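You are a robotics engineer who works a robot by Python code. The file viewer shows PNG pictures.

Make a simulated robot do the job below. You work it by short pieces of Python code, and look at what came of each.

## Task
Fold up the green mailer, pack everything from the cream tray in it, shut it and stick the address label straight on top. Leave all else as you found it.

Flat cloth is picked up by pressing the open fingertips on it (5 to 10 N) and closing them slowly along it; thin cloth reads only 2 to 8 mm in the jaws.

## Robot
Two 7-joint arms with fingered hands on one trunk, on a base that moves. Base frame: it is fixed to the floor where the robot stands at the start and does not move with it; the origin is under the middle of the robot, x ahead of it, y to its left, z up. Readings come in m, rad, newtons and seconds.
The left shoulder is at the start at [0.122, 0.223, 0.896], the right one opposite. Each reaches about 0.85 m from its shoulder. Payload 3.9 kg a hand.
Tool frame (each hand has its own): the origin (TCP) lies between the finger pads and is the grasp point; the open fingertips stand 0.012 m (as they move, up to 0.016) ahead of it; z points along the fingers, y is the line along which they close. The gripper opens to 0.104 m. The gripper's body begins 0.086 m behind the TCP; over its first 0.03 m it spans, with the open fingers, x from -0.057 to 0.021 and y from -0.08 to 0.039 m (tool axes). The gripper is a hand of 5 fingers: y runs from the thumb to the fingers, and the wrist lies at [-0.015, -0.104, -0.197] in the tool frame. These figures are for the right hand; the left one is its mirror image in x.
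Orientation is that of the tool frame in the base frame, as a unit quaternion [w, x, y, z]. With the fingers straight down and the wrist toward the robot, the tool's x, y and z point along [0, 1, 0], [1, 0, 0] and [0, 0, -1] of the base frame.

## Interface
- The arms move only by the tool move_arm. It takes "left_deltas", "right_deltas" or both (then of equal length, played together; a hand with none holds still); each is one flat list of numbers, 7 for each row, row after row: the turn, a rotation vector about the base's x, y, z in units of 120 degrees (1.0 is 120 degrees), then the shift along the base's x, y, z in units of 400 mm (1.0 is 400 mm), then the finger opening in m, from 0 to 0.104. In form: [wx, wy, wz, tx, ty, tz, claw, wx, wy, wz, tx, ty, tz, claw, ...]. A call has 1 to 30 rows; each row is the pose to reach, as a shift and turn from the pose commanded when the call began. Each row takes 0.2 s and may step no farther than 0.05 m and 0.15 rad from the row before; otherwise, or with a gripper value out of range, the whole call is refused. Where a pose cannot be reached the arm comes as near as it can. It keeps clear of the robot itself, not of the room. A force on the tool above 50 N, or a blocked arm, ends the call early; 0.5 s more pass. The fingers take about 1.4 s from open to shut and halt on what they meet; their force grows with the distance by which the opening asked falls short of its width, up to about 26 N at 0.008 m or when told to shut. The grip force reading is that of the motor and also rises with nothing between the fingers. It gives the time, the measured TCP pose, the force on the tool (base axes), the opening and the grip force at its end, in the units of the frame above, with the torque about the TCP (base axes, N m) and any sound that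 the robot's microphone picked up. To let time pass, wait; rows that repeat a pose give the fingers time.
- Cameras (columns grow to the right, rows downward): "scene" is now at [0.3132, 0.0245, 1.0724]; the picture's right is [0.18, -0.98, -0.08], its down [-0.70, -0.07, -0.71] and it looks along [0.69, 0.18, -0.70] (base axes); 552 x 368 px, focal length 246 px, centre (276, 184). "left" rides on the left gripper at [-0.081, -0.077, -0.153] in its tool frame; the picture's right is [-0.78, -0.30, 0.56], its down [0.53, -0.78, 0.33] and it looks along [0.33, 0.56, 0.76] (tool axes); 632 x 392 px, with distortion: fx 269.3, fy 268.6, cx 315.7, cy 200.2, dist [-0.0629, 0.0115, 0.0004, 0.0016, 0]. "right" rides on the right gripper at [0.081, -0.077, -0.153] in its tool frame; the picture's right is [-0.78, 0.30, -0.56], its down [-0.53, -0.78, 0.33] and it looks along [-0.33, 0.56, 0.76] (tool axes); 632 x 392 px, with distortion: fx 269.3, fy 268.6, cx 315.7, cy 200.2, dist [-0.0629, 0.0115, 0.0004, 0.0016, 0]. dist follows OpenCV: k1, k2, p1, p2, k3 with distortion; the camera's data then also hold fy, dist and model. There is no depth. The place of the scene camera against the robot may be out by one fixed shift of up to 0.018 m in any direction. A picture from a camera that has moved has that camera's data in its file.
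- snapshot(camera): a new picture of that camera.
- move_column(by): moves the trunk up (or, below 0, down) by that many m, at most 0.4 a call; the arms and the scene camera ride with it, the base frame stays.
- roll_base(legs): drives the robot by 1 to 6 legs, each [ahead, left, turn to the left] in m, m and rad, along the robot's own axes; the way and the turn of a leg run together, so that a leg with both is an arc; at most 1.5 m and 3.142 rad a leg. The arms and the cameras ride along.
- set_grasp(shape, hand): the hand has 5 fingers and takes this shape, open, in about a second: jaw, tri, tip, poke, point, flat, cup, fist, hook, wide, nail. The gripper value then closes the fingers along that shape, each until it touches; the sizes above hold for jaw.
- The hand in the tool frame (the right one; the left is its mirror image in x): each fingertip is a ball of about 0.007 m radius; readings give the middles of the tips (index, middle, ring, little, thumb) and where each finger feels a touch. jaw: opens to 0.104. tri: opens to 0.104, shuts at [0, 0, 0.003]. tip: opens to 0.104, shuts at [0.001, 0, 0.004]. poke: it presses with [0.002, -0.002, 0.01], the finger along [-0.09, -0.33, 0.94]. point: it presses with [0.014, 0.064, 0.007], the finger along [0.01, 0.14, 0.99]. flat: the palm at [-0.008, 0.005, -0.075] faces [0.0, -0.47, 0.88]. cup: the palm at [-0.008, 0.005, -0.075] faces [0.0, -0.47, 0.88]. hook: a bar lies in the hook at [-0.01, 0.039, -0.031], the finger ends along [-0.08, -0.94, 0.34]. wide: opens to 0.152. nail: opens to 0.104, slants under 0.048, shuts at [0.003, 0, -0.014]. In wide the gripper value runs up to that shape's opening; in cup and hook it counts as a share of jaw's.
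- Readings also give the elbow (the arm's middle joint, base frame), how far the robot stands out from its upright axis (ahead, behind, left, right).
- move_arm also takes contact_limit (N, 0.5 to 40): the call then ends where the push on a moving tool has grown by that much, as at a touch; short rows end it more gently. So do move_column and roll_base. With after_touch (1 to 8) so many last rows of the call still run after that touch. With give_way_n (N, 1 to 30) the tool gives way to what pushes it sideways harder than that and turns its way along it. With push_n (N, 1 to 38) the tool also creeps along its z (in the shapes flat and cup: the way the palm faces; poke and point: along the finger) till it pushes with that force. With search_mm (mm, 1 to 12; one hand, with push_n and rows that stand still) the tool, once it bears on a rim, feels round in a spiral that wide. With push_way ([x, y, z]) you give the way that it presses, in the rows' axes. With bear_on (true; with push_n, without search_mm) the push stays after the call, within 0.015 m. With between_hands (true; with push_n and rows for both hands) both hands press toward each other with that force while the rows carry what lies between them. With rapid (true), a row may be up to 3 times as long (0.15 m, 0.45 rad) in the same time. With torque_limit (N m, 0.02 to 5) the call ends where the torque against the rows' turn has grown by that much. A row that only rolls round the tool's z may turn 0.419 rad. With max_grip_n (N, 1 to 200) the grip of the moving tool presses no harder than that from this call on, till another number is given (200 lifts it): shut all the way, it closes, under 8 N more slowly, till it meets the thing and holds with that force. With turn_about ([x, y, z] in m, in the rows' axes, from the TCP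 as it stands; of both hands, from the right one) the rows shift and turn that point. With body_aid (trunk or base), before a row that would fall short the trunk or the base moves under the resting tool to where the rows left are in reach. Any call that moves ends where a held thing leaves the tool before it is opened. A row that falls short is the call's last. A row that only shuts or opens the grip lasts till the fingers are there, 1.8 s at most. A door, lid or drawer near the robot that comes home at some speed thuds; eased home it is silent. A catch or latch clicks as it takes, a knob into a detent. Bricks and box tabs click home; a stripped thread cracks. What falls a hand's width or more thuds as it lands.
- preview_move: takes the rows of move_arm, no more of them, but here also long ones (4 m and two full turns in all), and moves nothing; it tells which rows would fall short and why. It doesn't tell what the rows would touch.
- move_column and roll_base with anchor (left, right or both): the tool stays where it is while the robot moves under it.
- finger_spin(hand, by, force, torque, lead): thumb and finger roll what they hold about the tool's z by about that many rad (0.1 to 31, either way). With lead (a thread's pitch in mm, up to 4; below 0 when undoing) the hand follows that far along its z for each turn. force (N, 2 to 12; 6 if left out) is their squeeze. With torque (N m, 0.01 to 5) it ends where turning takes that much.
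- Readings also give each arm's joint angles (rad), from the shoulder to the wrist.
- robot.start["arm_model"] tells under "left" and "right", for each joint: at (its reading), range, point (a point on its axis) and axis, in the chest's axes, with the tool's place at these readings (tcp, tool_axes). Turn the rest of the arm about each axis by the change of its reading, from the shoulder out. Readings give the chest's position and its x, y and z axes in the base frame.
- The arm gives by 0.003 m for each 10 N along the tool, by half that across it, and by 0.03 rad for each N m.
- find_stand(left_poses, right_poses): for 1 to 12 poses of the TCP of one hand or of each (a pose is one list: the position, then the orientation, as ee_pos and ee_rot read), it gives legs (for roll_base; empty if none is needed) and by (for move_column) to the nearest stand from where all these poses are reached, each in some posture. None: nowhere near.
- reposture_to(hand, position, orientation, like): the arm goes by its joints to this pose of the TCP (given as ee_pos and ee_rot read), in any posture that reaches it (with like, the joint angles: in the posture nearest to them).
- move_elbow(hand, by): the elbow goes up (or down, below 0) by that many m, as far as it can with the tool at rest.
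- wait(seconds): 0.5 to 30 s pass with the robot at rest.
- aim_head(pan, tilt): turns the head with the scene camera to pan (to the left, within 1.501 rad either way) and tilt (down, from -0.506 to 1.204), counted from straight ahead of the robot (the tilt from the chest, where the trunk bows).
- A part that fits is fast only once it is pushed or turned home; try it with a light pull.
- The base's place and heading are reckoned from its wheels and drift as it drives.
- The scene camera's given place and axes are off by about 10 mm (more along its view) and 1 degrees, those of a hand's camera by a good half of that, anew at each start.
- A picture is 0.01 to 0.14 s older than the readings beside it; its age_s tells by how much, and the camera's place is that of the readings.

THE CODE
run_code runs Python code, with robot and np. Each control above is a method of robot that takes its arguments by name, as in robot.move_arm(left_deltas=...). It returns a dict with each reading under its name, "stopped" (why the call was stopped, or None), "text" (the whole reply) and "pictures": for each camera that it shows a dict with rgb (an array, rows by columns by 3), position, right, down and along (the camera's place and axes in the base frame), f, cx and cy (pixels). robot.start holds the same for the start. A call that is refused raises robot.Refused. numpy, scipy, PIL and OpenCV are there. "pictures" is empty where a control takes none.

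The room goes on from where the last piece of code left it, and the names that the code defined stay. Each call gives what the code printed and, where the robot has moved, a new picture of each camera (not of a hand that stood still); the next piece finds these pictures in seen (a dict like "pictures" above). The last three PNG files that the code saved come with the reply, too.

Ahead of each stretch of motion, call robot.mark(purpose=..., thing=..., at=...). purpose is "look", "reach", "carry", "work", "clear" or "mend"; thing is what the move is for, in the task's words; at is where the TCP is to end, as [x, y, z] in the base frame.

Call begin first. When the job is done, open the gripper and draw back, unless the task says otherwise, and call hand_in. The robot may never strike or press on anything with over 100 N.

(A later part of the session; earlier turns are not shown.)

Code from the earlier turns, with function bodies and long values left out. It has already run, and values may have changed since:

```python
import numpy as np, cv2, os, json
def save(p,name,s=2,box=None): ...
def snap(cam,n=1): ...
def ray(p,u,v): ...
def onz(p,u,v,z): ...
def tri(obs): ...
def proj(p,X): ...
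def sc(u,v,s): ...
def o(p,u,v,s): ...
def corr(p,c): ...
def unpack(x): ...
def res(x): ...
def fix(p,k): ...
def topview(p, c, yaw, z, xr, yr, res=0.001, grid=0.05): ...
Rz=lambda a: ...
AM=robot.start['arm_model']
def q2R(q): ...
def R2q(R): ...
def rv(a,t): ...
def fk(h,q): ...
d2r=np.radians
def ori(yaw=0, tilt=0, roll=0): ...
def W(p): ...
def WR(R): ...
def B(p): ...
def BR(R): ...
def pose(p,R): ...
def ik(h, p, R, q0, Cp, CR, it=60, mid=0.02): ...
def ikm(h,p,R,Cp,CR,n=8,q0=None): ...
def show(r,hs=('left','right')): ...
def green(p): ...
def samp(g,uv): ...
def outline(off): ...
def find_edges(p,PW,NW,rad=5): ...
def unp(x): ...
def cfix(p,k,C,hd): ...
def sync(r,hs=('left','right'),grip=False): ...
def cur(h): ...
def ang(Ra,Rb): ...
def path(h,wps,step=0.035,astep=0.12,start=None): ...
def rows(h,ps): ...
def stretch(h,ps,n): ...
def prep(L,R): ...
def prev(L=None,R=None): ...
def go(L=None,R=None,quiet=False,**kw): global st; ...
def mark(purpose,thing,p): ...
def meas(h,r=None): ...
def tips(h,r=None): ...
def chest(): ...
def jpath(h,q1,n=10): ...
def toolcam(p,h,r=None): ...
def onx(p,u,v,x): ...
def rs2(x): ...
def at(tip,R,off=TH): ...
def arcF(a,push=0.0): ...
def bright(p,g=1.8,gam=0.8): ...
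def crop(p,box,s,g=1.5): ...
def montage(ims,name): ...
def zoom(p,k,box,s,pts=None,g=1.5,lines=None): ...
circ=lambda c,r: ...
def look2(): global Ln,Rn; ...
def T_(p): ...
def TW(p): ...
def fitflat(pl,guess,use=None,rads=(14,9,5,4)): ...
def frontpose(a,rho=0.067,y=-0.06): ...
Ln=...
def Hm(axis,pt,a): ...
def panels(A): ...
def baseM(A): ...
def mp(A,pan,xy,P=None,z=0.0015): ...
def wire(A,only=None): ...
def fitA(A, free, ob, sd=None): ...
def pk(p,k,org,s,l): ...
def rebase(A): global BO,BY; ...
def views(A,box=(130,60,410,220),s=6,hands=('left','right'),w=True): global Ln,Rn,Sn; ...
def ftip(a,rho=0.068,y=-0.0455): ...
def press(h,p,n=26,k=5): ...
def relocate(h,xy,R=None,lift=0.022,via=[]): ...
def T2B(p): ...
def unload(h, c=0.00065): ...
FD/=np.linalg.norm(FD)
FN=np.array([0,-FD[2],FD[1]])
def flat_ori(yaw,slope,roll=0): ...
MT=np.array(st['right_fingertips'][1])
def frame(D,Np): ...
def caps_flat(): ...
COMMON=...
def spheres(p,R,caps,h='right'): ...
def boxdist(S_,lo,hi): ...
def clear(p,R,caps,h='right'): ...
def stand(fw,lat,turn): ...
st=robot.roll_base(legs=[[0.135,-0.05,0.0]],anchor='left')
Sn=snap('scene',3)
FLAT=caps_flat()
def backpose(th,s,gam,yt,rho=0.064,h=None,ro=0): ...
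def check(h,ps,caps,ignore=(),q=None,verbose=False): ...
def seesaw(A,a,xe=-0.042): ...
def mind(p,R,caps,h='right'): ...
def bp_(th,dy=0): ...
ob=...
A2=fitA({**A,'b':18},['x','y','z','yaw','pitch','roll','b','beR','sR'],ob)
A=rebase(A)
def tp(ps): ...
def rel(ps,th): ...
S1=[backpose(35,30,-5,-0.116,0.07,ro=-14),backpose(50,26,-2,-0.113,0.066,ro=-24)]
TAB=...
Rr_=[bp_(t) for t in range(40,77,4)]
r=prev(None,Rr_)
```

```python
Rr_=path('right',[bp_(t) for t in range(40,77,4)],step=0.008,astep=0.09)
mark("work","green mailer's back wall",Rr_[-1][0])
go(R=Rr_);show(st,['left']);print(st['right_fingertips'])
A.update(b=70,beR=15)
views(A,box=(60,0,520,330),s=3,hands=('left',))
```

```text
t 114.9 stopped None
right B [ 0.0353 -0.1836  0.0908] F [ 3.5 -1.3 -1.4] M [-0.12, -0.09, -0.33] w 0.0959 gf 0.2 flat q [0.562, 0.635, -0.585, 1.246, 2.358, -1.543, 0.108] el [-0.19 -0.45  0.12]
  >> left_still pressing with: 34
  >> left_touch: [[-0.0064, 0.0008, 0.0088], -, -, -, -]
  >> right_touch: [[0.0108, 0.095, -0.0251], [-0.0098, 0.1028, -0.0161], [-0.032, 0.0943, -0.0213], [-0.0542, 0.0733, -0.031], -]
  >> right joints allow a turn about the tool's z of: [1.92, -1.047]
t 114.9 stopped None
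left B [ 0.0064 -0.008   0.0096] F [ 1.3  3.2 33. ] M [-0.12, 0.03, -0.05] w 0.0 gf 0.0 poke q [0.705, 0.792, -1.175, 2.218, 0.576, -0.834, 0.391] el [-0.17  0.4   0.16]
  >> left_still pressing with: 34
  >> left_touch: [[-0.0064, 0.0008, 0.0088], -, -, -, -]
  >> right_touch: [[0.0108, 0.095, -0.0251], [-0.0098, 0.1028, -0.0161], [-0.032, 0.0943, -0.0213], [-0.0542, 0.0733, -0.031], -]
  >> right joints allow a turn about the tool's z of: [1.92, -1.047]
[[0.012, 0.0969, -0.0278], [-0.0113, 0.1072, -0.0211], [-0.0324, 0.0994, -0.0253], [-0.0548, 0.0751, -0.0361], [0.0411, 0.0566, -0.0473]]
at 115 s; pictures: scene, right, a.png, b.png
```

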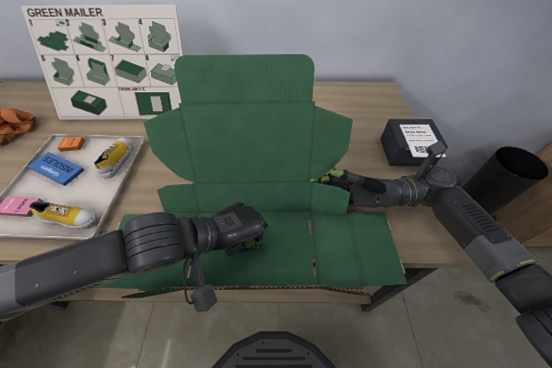

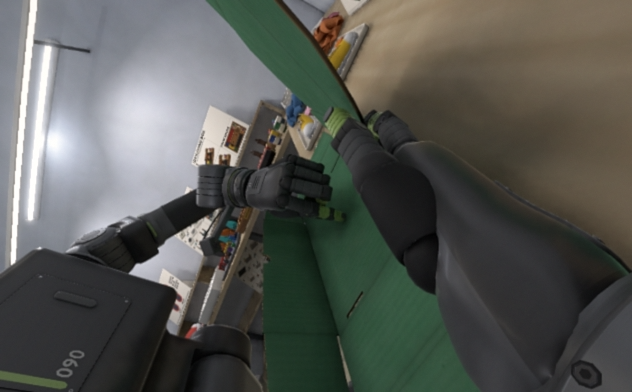

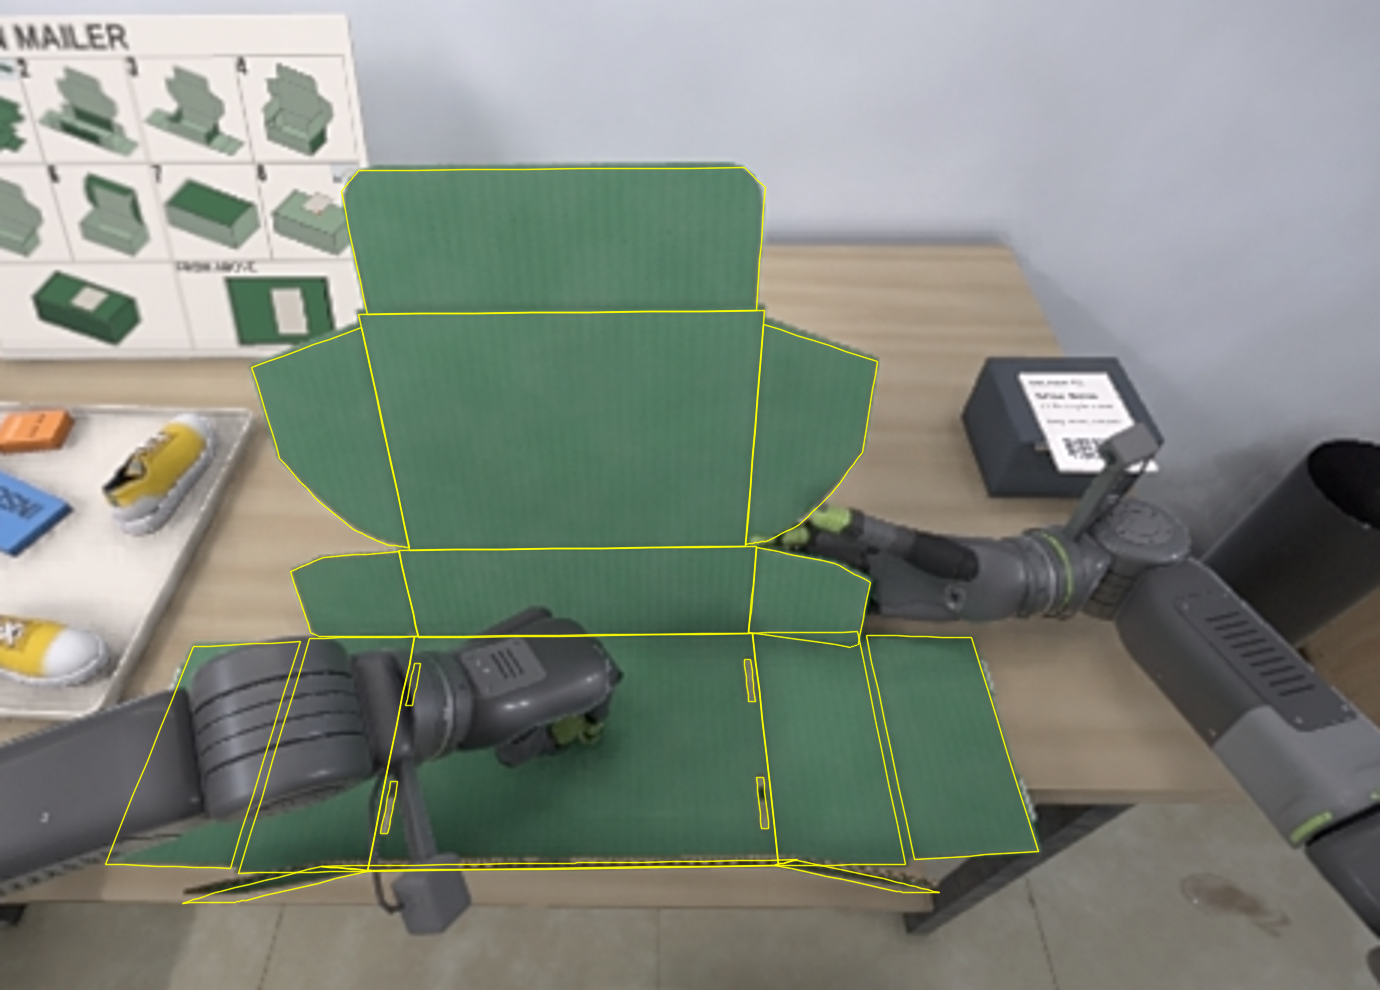

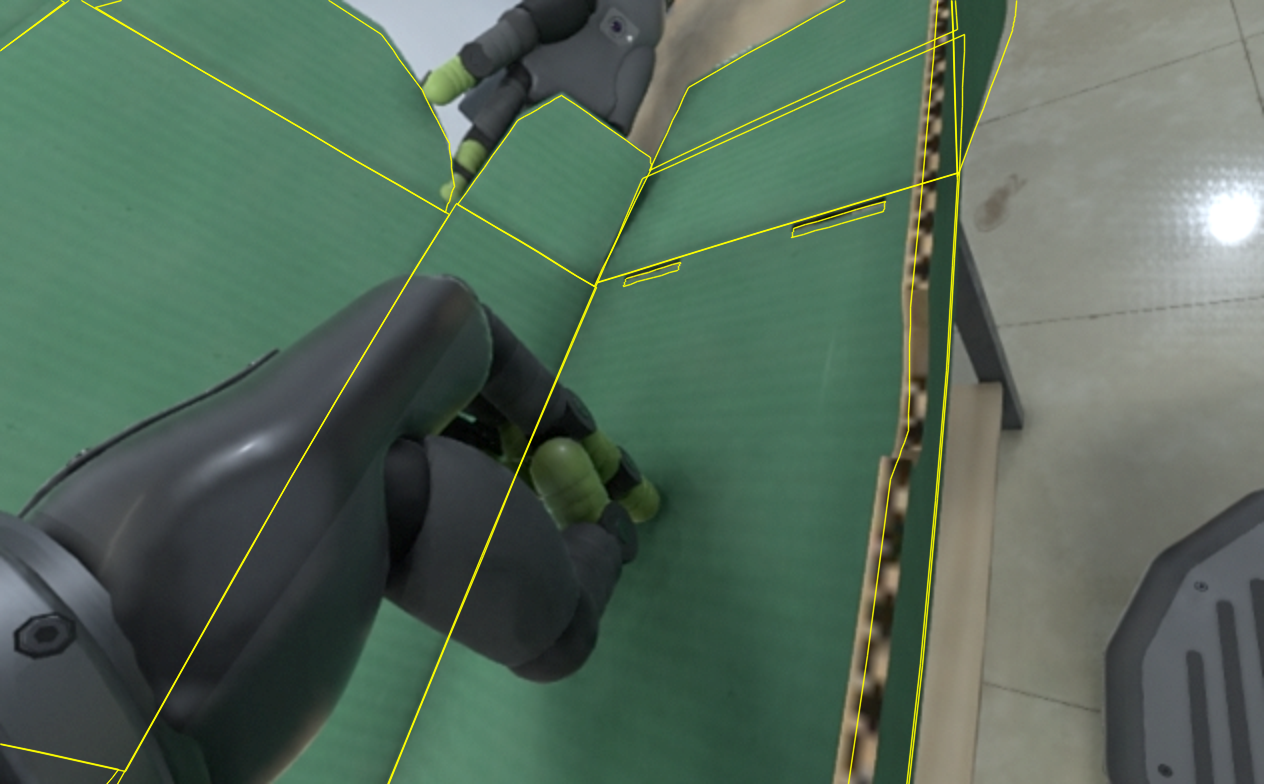

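```python
Rr_=path('right',[bp_(t) for t in range(81,107,5)],step=0.008,astep=0.1)
mark("work","green mailer's back wall",Rr_[-1][0])
go(R=Rr_);show(st,['left'])
A.update(b=101,beR=5)
Ln=snap('left',2);zoom(Ln,'left',(0,0,632,392),2,None,1.3,wire(A)).save('c.png')
Rr_=path('right',[bp_(t) for t in range(98,55,-7)],step=0.012,astep=0.14)
mark("clear","green mailer's back wall",Rr_[-1][0])
go(R=Rr_+[Rr_[-1]]*2)
A.update(b=53,beR=15)
views(A,box=(60,0,520,330),s=3,hands=('left',))
```

```text
t 116.8 stopped None
right B [ 0.0076 -0.1953  0.0603] F [ 7.5 -2.1 -1.6] M [0.03, 0.12, -0.58] w 0.0 gf 0.0 flat q [0.585, 0.656, -0.581, 1.3, 2.194, -1.625, -0.319] el [-0.18 -0.45  0.13]
  >> left_still pressing with: 34
  >> left_touch: [[-0.0047, 0.0024, 0.0095], -, -, -, -]
  >> right_touch: [[0.0112, 0.0962, -0.0241], [-0.0098, 0.1037, -0.0161], [-0.0336, 0.0934, -0.0191], -, [0.0389, 0.0593, -0.052]]
  >> right joints allow a turn about the tool's z of: [2.967, -0.698]
t 116.8 stopped None
left B [ 0.0046 -0.0084  0.0095] F [-2.3  7.1 32.2] M [-0.14, 0.03, -0.03] w 0.0 gf 0.0 poke q [0.705, 0.796, -1.176, 2.222, 0.578, -0.833, 0.391] el [-0.17  0.41  0.16]
  >> left_still pressing with: 34
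  >> left_touch: [[-0.0047, 0.0024, 0.0095], -, -, -, -]
  >> right_touch: [[0.0112, 0.0962, -0.0241], [-0.0098, 0.1037, -0.0161], [-0.0336, 0.0934, -0.0191], -, [0.0389, 0.0593, -0.052]]
  >> right joints allow a turn about the tool's z of: [2.967, -0.698]
t 119.5 stopped None
right B [ 0.0633 -0.1752  0.1059] F [ 2.1 -1.5 -1.3] M [-0.08, -0.18, -0.12] w 0.096 gf 0.1 flat q [0.543, 0.663, -0.613, 1.286, 2.447, -1.382, 0.424] el [-0.19 -0.46  0.12]
  >> left_mean force: [-2.35, 4.63, 33.76]
  >> left_still pressing with: 34
  >> left_touch: [[-0.0054, 0.0017, 0.0103], -, -, -, -]
  >> right_mean force: [2.86, -0.07, -1.37]
  >> right_touch: [[0.0119, 0.0899, -0.0217], -, -, [-0.0554, 0.0732, -0.032], -]
  >> right joints allow a turn about the tool's z of: [1.396, -1.571]
at 120 s; pictures: scene, right, c.png, a.png, b.png
```

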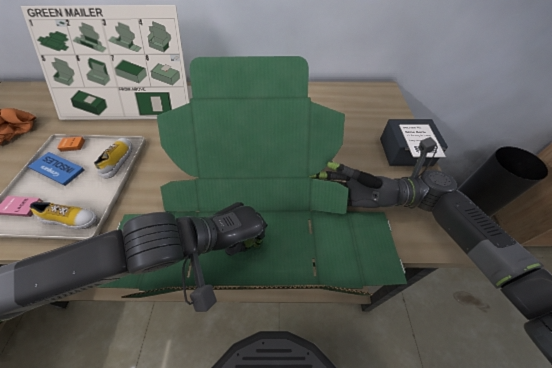

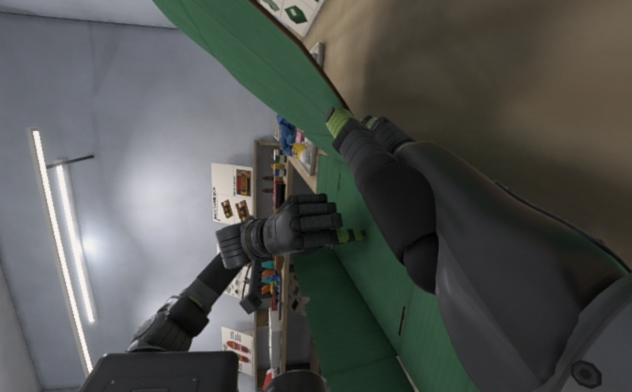

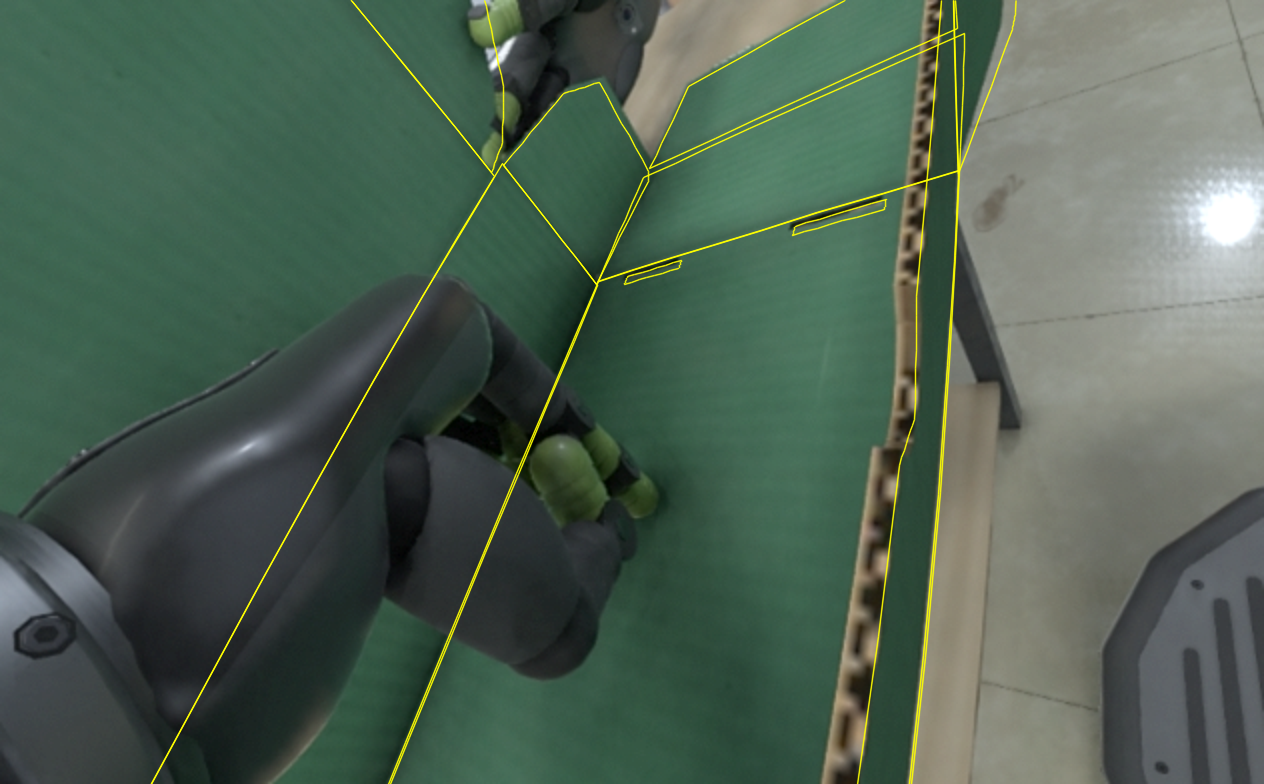

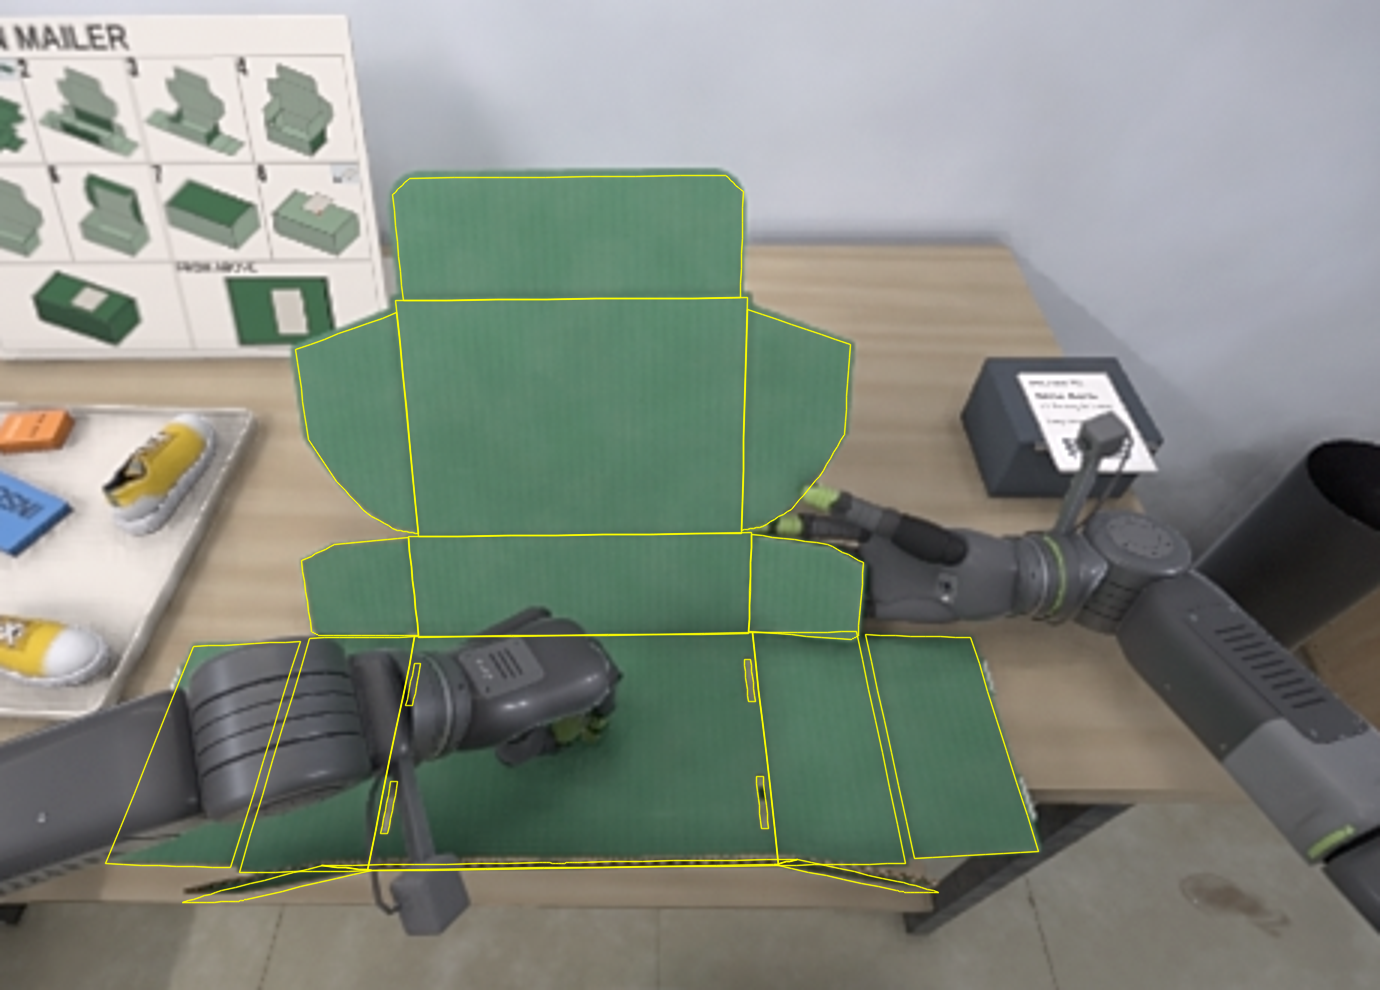

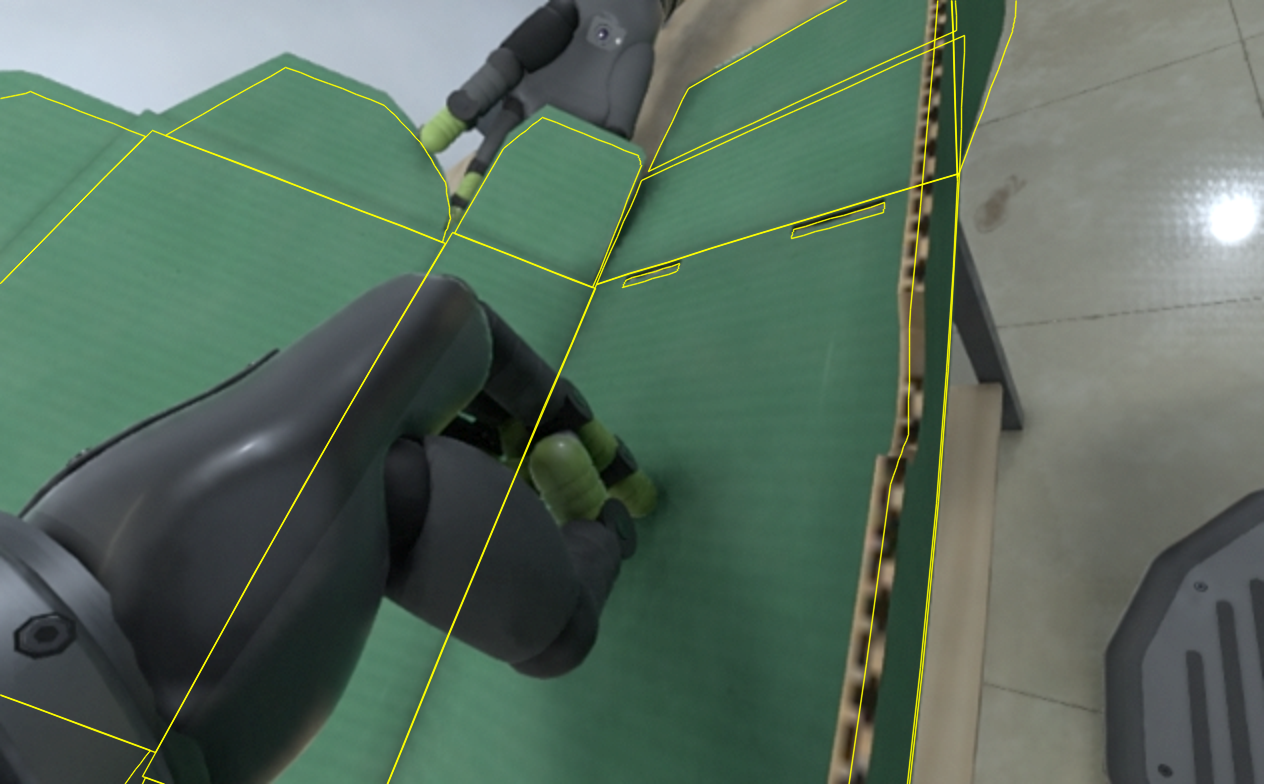

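```python
e1=bp_(44);e2=backpose(36,29,-4,-0.14,.071,ro=-3);e2[0][2]+=0.002
e3=backpose(33,30,-8,-0.222,.07,ro=-3);e3[0][2]+=0.006
Rr_=path('right',[e1,e2,e3],step=0.018,astep=0.1);check('right',Rr_,FLAT)
r=prev(None,Rr_)
if 'short' not in r['text']:
    mark("clear","green mailer's back wall",Rr_[-1][0])
    go(R=Rr_)
    A.update(b=35,beR=10)
    views(A,box=(60,0,520,330),s=3,hands=('left',))
```

```text
right 10 rows; joint margin 0.42 unreached [] near {'table': (0.006, 3, 0)}
preview 10 every row is in reach
right fingertips at the last pose, as now bent (base frame): [[0.653, 0.009, 0.834], [0.633, 0.015, 0.819], [0.616, 0.002, 0.808], [0.595, -0.024, 0.809], [0.676, -0.029, 0.864]]
t 123.2 stopped None
right B [ 0.101  -0.2622  0.1251] F [0.2 0.  0.5] M [-0.04, 0.02, 0.01] w 0.0001 gf 0.0 flat q [0.421, 0.813, -0.44, 1.323, 2.506, -1.29, 0.894] el [-0.23 -0.5   0.14]
  >> left_still pressing with: 34
  >> left_touch: [[-0.005, 0.001, 0.009], -, -, -, -]
  >> right joints allow a turn about the tool's z of: [1.047, -2.269]
at 123 s; pictures: scene, right, a.png, b.png
```

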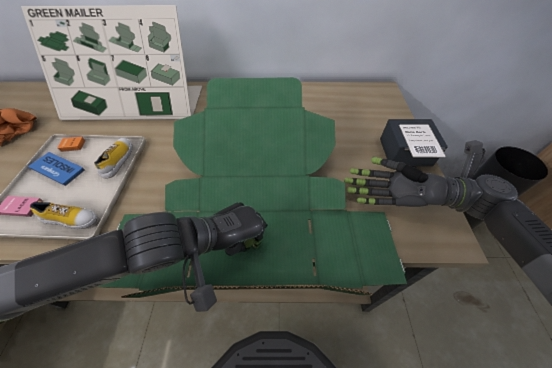

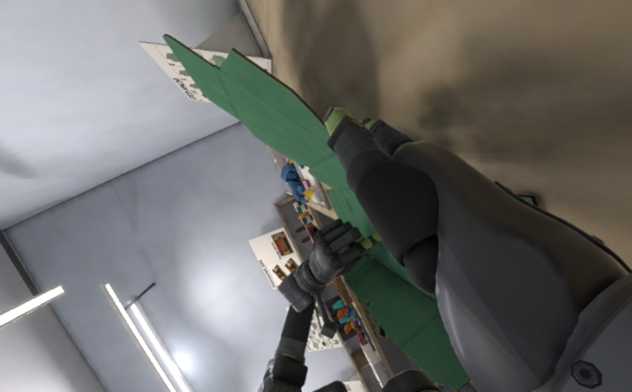

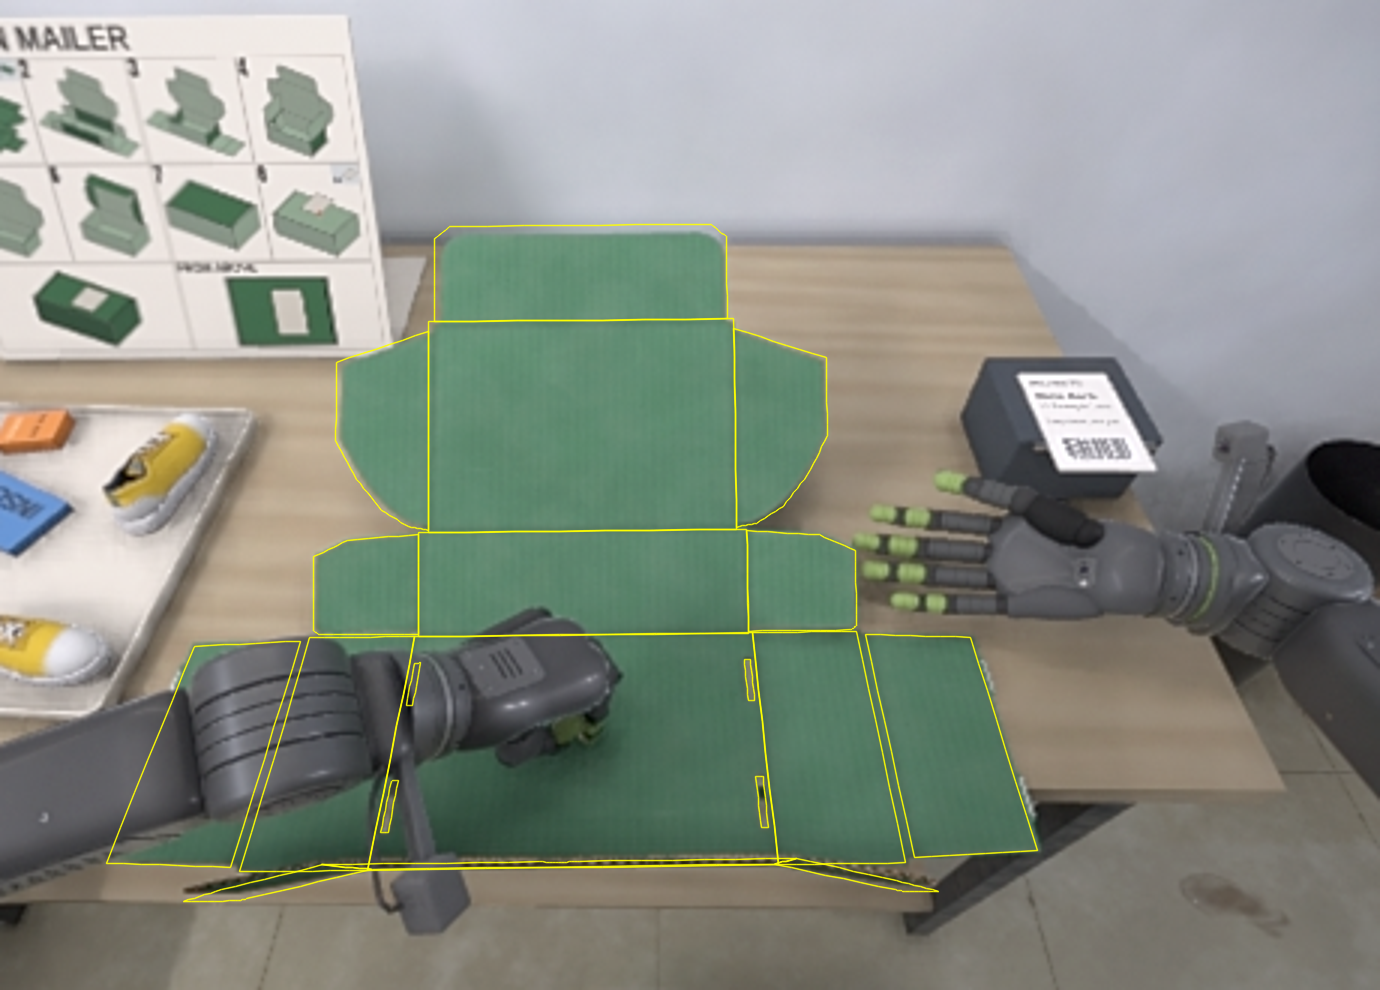

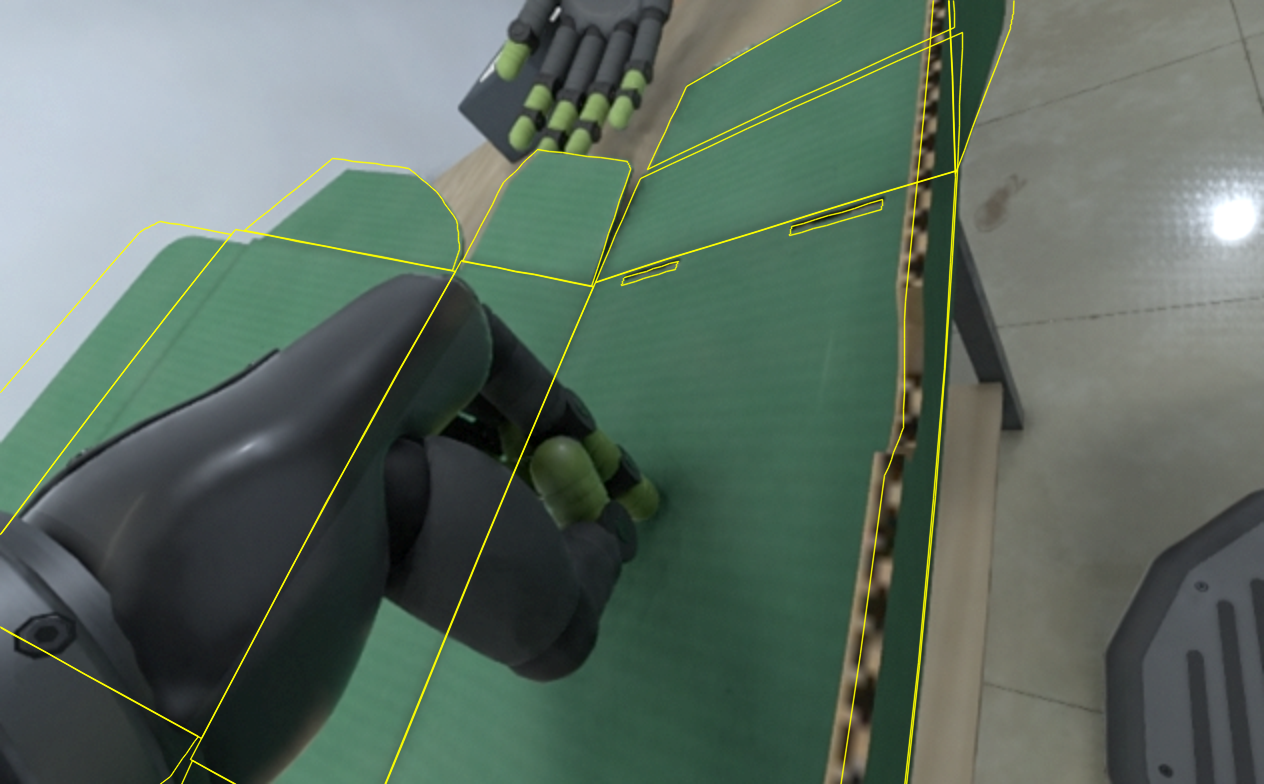

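```python
import inspect
print(TAB)
views(A)
```

```text
[[ 35.     29.     -4.      0.071  -2.     -0.117]
 [ 50.     23.      0.      0.065   0.     -0.117]
 [ 60.     18.      0.      0.062   0.     -0.117]
 [ 70.     15.      2.      0.061   0.     -0.117]
 [ 90.      8.      4.      0.06    0.     -0.117]
 [110.      2.      5.      0.06    0.     -0.117]
 [125.     -4.      5.      0.06    0.     -0.115]
 [150.     -6.      5.      0.06    0.     -0.112]]
at 123 s; pictures: a.png, b.png, c.png
```

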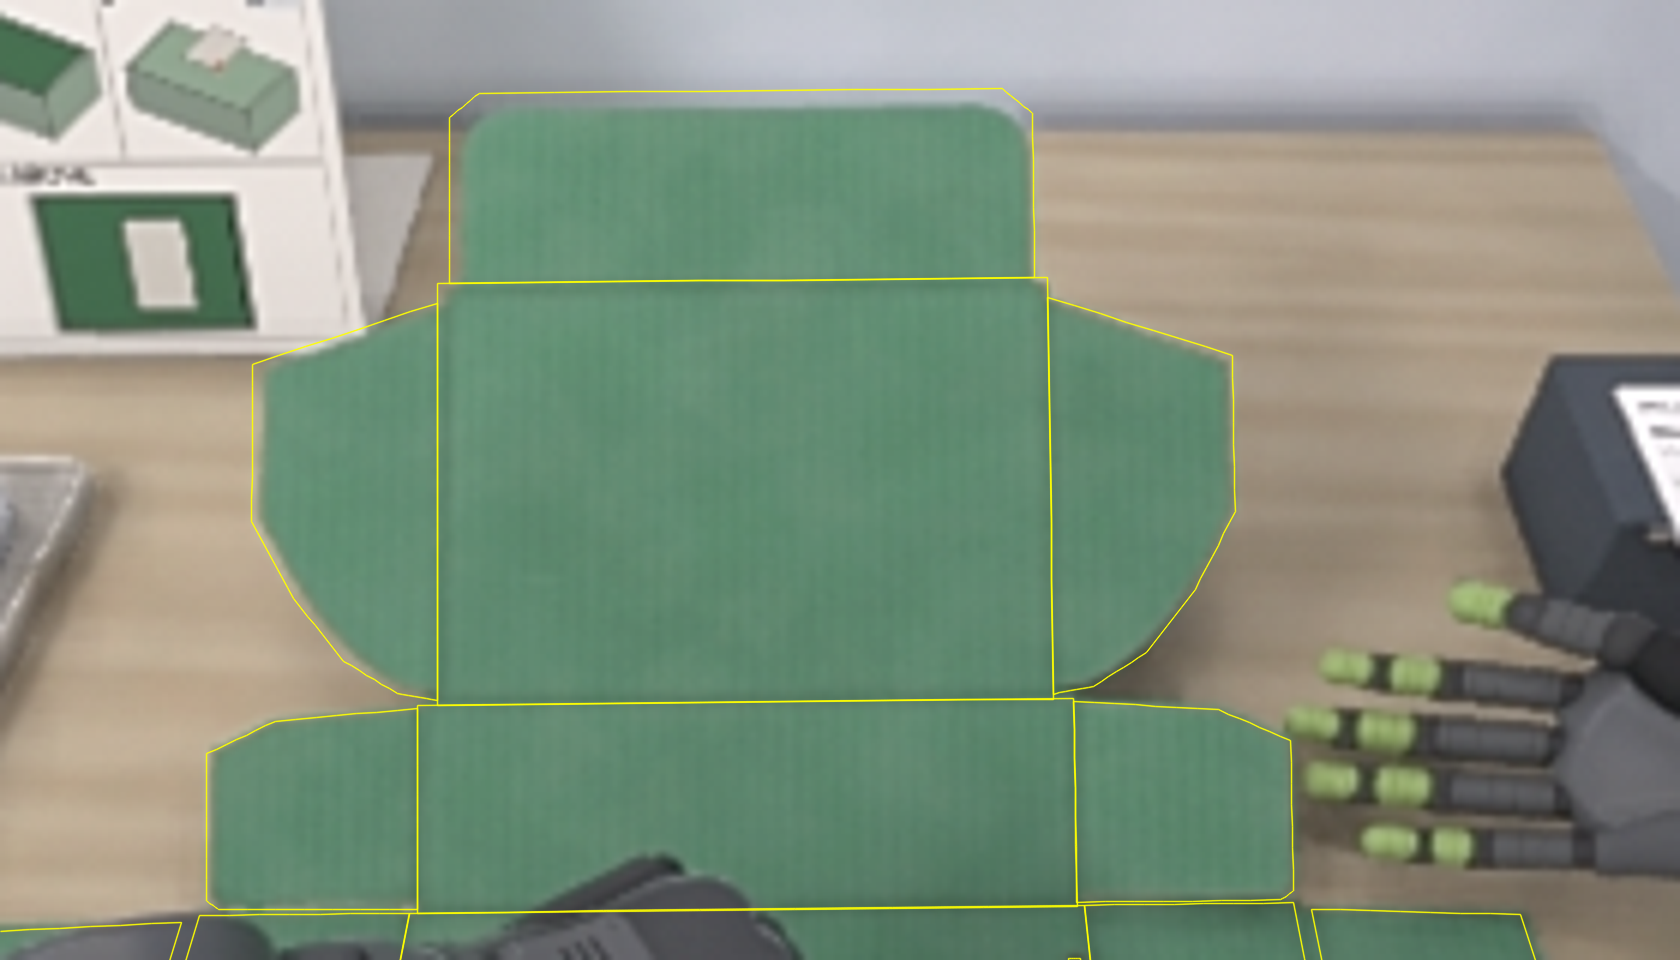

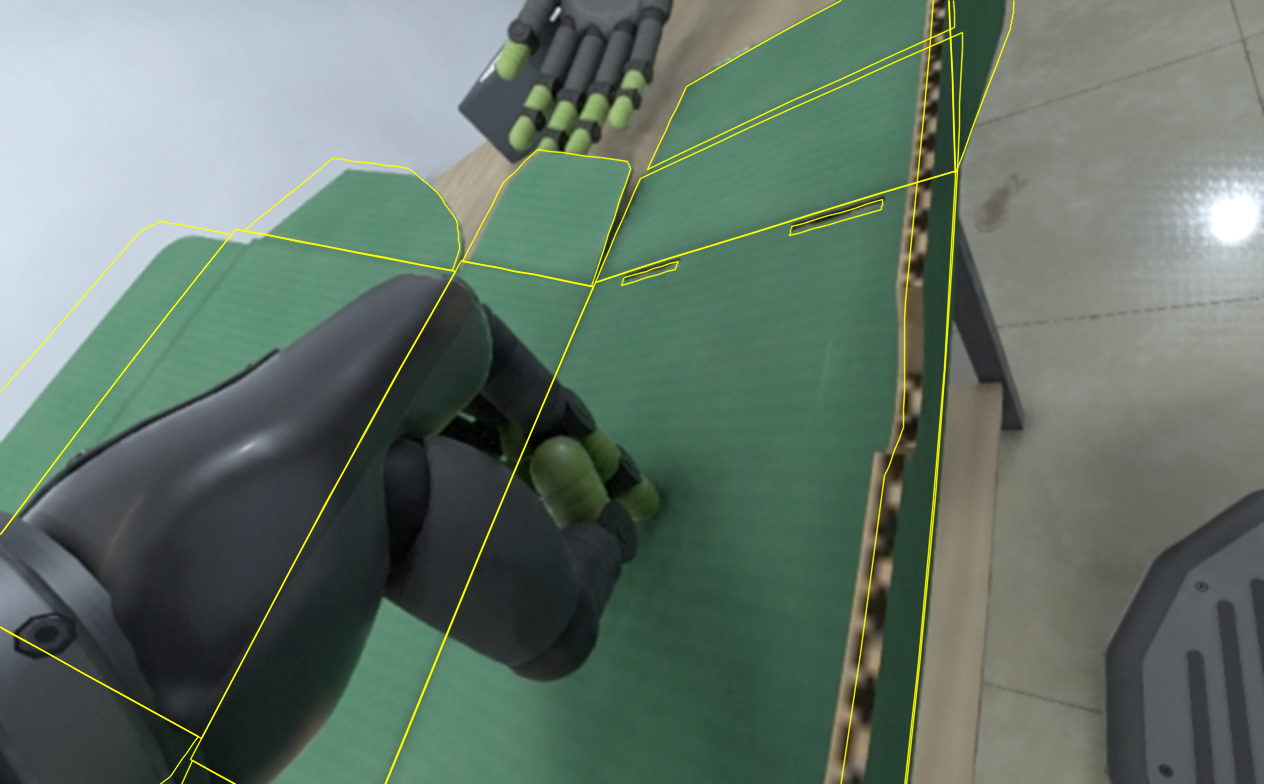

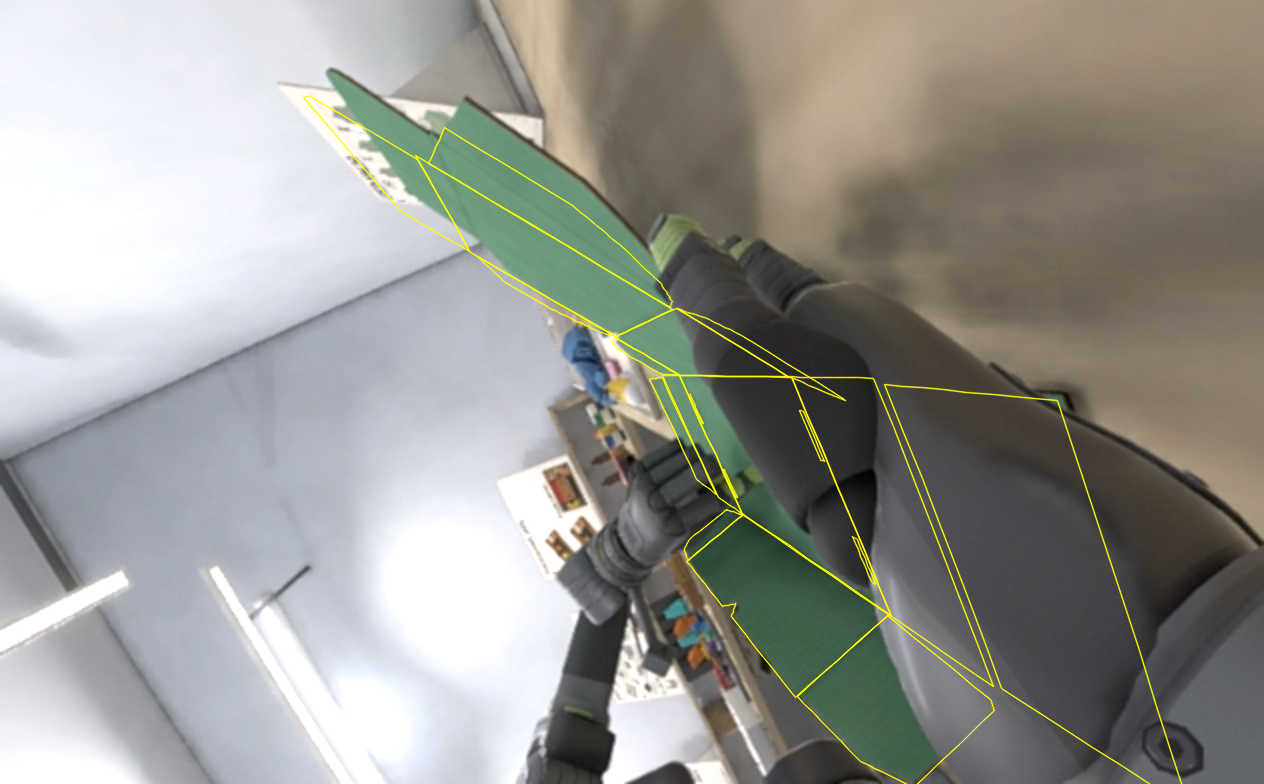

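```python
print(FD,FN)
def polyd(P2,poly):
    poly=np.array(poly);a=poly;b=np.roll(poly,-1,0);d=b-a
    t=np.clip(((P2[:,None]-a)*d).sum(2)/(d*d).sum(1),0,1);c=a+t[...,None]*d
    dd=np.linalg.norm(P2[:,None]-c,axis=2).min(1)
    x,y=P2[:,0:1],P2[:,1:2]
    with np.errstate(all='ignore'):
        ins=(((a[:,1]>y)!=(b[:,1]>y))&(x<(d[:,0]*(y-a[:,1])/d[:,1]+a[:,0]))).sum(1)%2==1
    return np.where(ins,0,dd)
def sph(p,R,caps,h):
    C=[];r=[];k=[]
    for i,(a,b,rad) in enumerate(caps):
        a=np.array(a,float);b=np.array(b,float);n=max(1,int(np.linalg.norm(b-a)/0.005))
        for t in np.linspace(0,1,n+1): C.append(a+t*(b-a));r.append(rad);k.append(i+0.9*t)
    C=np.array(C)
    if h=='left': C=C*[-1,1,1]
    return p+C@R.T,np.array(r),np.array(k)
def pdist(ps,caps,h,A,lim=0.012):
    C,r,k=sph(ps[0],ps[1],caps+COMMON,h);P=panels(A);out={}
    for n,(M,poly) in P.items():
        if n.startswith('slot'):continue
        Mi=np.linalg.inv(baseM(A)@M);L=C@Mi[:3,:3].T+Mi[:3,3];L[:,2]-=0.00075
        d=np.hypot(polyd(L[:,:2],poly),L[:,2])-r-0.00075;i=d.argmin()
        if d[i]<lim: out[n]=(round(float(d[i])*1000,1),round(float(k[i]),1),'+' if L[i,2]>0 else '-')
    return out
A.update(b=35,lid=-4)
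print(pdist(cur('right'),FLAT,'right',A,0.03))
for s_ in ('left','right'):
    Cp,CR=chest();q=st[s_+'_joint angles'];P_=fk(s_,q)[2];print(s_,[B(Cp+CR@P_[i]).round(3) for i in (1,3,5)],AM[s_]['range'])
print([k for k in st.keys()]);print(st['text'])
```

```text
[0.     0.8821 0.4711] [ 0.     -0.4711  0.8821]
{'beR': (10.8, 2.9, '-'), 'iR': (22.2, 3.9, '+')}
left [array([-0.328,  0.186,  0.35 ]), array([-0.176,  0.406,  0.159]), array([-0.069,  0.123,  0.177])] [[-1.15192, 2.96706], [-0.40143, 2.56563], [-2.56563, 2.56563], [0.03491, 2.51327], [-2.86234, 2.86234], [-2.00713, 2.00713], [-3.00197, 3.00197]]
right [array([-0.33 , -0.261,  0.35 ]), array([-0.233, -0.493,  0.139]), array([ 0.064, -0.478,  0.085])] [[-1.15192, 2.96706], [-0.40143, 2.56563], [-2.56563, 2.56563], [0.03491, 2.51327], [-2.86234, 2.86234], [-2.00713, 2.00713], [-3.00197, 3.00197]]
['stopped', 'text', 'time', 'left_ee_pos', 'left_ee_rot', 'left_contact_force', 'left_still pressing with', 'left_moment', 'left_grip_width', 'left_grasp_force', 'left_shape', 'left_fingertips', 'left_touch', 'left_joint angles', 'left_elbow', 'right_ee_pos', 'right_ee_rot', 'right_contact_force', 'right_moment', 'right_grip_width', 'right_grasp_force', 'right_shape', 'right_fingertips', 'right_joint angles', 'right_elbow', "right joints allow a turn about the tool's z of", 'trunk travel left (down, up)', 'robot x, y, heading', 'stands out', 'chest position', 'chest axes', 'head pan, tilt', 'pictures']
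time: 123.2
left_ee_pos: [0.4164, 0.157, 0.7909]
left_ee_rot: [0.103, 0.873, 0.472, 0.06]
left_contact_force: [-0.1, 2.1, 34.3]
left_still pressing with: 34
left_moment: [-0.21, -0.02, 0.0]
left_grip_width: 0.0
left_grasp_force: 0.0
left_shape: poke
left_fingertips: [[-0.0033, -0.0033, 0.0016], [0.0082, -0.0024, -0.0467], [0.0252, -0.0073, -0.0555], [0.0371, -0.0096, -0.0612], [-0.0057, -0.0042, -0.0411]]
left_touch: [[-0.005, 0.001, 0.009], -, -, -, -]
left_joint angles: [0.705, 0.794, -1.176, 2.217, 0.576, -0.829, 0.389]
left_elbow: [0.0949, 0.4717, 0.942]
right_ee_pos: [0.6028, -0.0409, 0.9073]
right_ee_rot: [0.875, -0.398, -0.276, -0.027]
right_contact_force: [0.2, 0.1, 0.5]
right_moment: [-0.04, 0.02, 0.01]
right_grip_width: 0.0001
right_grasp_force: 0.0
right_shape: flat
right_fingertips: [[0.012, 0.0957, -0.0242], [-0.011, 0.1063, -0.0199], [-0.0326, 0.0984, -0.0238], [-0.0551, 0.0755, -0.0357], [0.0407, 0.0564, -0.0469]]
right_joint angles: [0.421, 0.813, -0.44, 1.323, 2.506, -1.29, 0.894]
right_elbow: [0.3847, -0.3845, 0.9229]
right joints allow a turn about the tool's z of: [1.047, -2.269]
trunk travel left (down, up): [-0.251, 0.141]
robot x, y, heading: [0.096, -0.0079, 0.39]
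stands out: [0.541, 0.395, 0.516, 0.531]
chest position: [0.0858, -0.0118, 1.1348]
chest axes: [[0.923, 0.3782, -0.0709], [-0.3792, 0.9253, 0.0004], [0.0657, 0.0265, 0.9975]]
head pan, tilt: [0.0, 0.848]
at 123 s; pictures: none, as the robot has not moved
```

```python
def lidpose(th,s,gam,yt,rho,dep,ro=0):
    t=d2r(th);u=np.array([np.cos(t),0,np.sin(t)]);m=np.array([-np.sin(t),0,np.cos(t)]);Y=np.array([0,1.,0])
    D=(Y*np.cos(d2r(gam))-u*np.sin(d2r(gam)))*np.cos(d2r(s))-m*np.sin(d2r(s));R=rv(D,-d2r(ro))@frame(D,m)
    tip=np.array([0.087,yt,0.001])+rho*u-dep*m
    return at(tip,R,MT),R,0.104
q=np.array(st['right_joint angles']);Cp,CR=chest()
for th,s,gam,yt,rho,dep,ro,Ad in [
  (33,22,-22,-0.215,0.125,0.0,0,dict(b=35,lid=-4)),
  (33,20,-25,-0.17,0.15,0.03,0,dict(b=35,lid=-4)),
  (33,18,-28,-0.12,0.17,0.04,0,dict(b=35,lid=-4)),
  (50,16,-22,-0.115,0.165,0.03,0,dict(b=50,lid=0,wR=3)),
  (70,14,-14,-0.112,0.16,0.02,0,dict(b=68,lid=4,wR=8)),
  (90,10,-5,-0.11,0.155,0.012,0,dict(b=86,lid=8,wR=10)),
  (110,3,3,-0.11,0.15,0.008,0,dict(b=105,lid=11,wR=5)),
  (130,-6,10,-0.108,0.145,0.008,0,dict(b=124,lid=13,wR=0)),
  (150,-14,16,-0.105,0.14,0.008,0,dict(b=144,lid=14,wR=0))]:
    ps=lidpose(th,s,gam,yt,rho,dep,ro)
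    q,e,er,mg,el=ik('right',W(ps[0]),WR(ps[1]),q,Cp,CR,60)
    print(th,ps[0].round(3),'e',round(e,3),round(er,3),'mg',round(mg,2),q.round(2),B(el).round(2),'wr',(ps[0]+ps[1]@[-.015,-.104,-.197]).round(3))
    print('    ',clear(ps[0],ps[1],FLAT),pdist(ps,FLAT,'right',{**A,**Ad}))
```

```text
33 [ 0.133 -0.267  0.143] e 0.0 0.0 mg 0.41 [ 0.41  0.3   0.25  1.19  2.01 -1.6   1.06] [-0.21 -0.36  0.06] wr [ 0.078 -0.464  0.052]
     {'table': (np.float64(-0.0), 8), 'label': (np.float64(0.022), 9)} {'beR': (9.7, 3.9, '-')}
33 [ 0.168 -0.225  0.128] e 0.0 0.0 mg 0.44 [ 0.5   0.18  0.24  1.04  1.93 -1.57  0.95] [-0.18 -0.32  0.07] wr [ 0.109 -0.414  0.025]
     {'table': (np.float64(-0.027), 8), 'disp': (np.float64(0.009), 9), 'label': (np.float64(-0.011), 9)} {'wR': (7.4, 0.7, '-')}
33 [ 0.187 -0.177  0.126] e 0.0 0.0 mg 0.47 [ 0.54  0.07  0.24  0.98  1.9  -1.51  0.88] [-0.16 -0.29  0.07] wr [ 0.126 -0.359  0.012]
     {'table': (np.float64(-0.04), 8), 'disp': (np.float64(-0.008), 9), 'label': (np.float64(-0.021), 9)} {'wR': (2.2, 0.2, '-')}
50 [ 0.14  -0.176  0.155] e 0.0 0.0 mg 0.36 [ 0.55  0.14  0.14  1.04  2.02 -1.64  0.68] [-0.16 -0.31  0.07] wr [ 0.133 -0.367  0.039]
     {'table': (np.float64(-0.013), 8), 'label': (np.float64(0.011), 8)} {'wR': (-2.2, 0.2, '-')}
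70 [ 0.078 -0.177  0.169] e 0.0 0.0 mg 0.29 [ 0.52  0.27 -0.02  1.2   2.13 -1.72  0.45] [-0.17 -0.35  0.07] wr [ 0.128 -0.377  0.082]
     {'label': (np.float64(0.008), 8)} {'lid': (3.7, 0.9, '-'), 'wR': (-4.3, 2.2, '-')}
90 [ 0.018 -0.181  0.161] e 0.0 0.0 mg 0.29 [ 0.49  0.46 -0.19  1.41  2.19 -1.71  0.18] [-0.19 -0.4   0.09] wr [ 0.109 -0.382  0.128]
     {} {'lid': (-3.9, 0.9, '-'), 'wR': (-5.3, 2.2, '-')}
110 [-0.03  -0.189  0.134] e 0.0 0.0 mg 0.37 [ 0.48  0.67 -0.36  1.62  2.17 -1.64 -0.1 ] [-0.21 -0.46  0.12] wr [ 0.08  -0.38   0.169]
     {} {'lid': (-5.2, 0.9, '-'), 'wR': (-5.2, 0.8, '-')}
130 [-0.062 -0.195  0.1  ] e 0.0 0.0 mg 0.53 [ 0.48  0.87 -0.49  1.86  2.04 -1.48 -0.31] [-0.23 -0.51  0.16] wr [ 0.038 -0.365  0.203]
     {} {'lid': (-4.4, 2.9, '-'), 'wR': (-3.9, 2.8, '-')}
150 [-0.085 -0.195  0.057] e 0.0 0.0 mg 0.39 [ 0.39  1.03 -0.55  2.12  1.78 -1.23 -0.39] [-0.26 -0.54  0.19] wr [-0.026 -0.343  0.214]
     {} {'lid': (-3.1, 2.9, '-'), 'wR': (-2.1, 2.9, '-')}
at 123 s; pictures: none, as the robot has not moved
```

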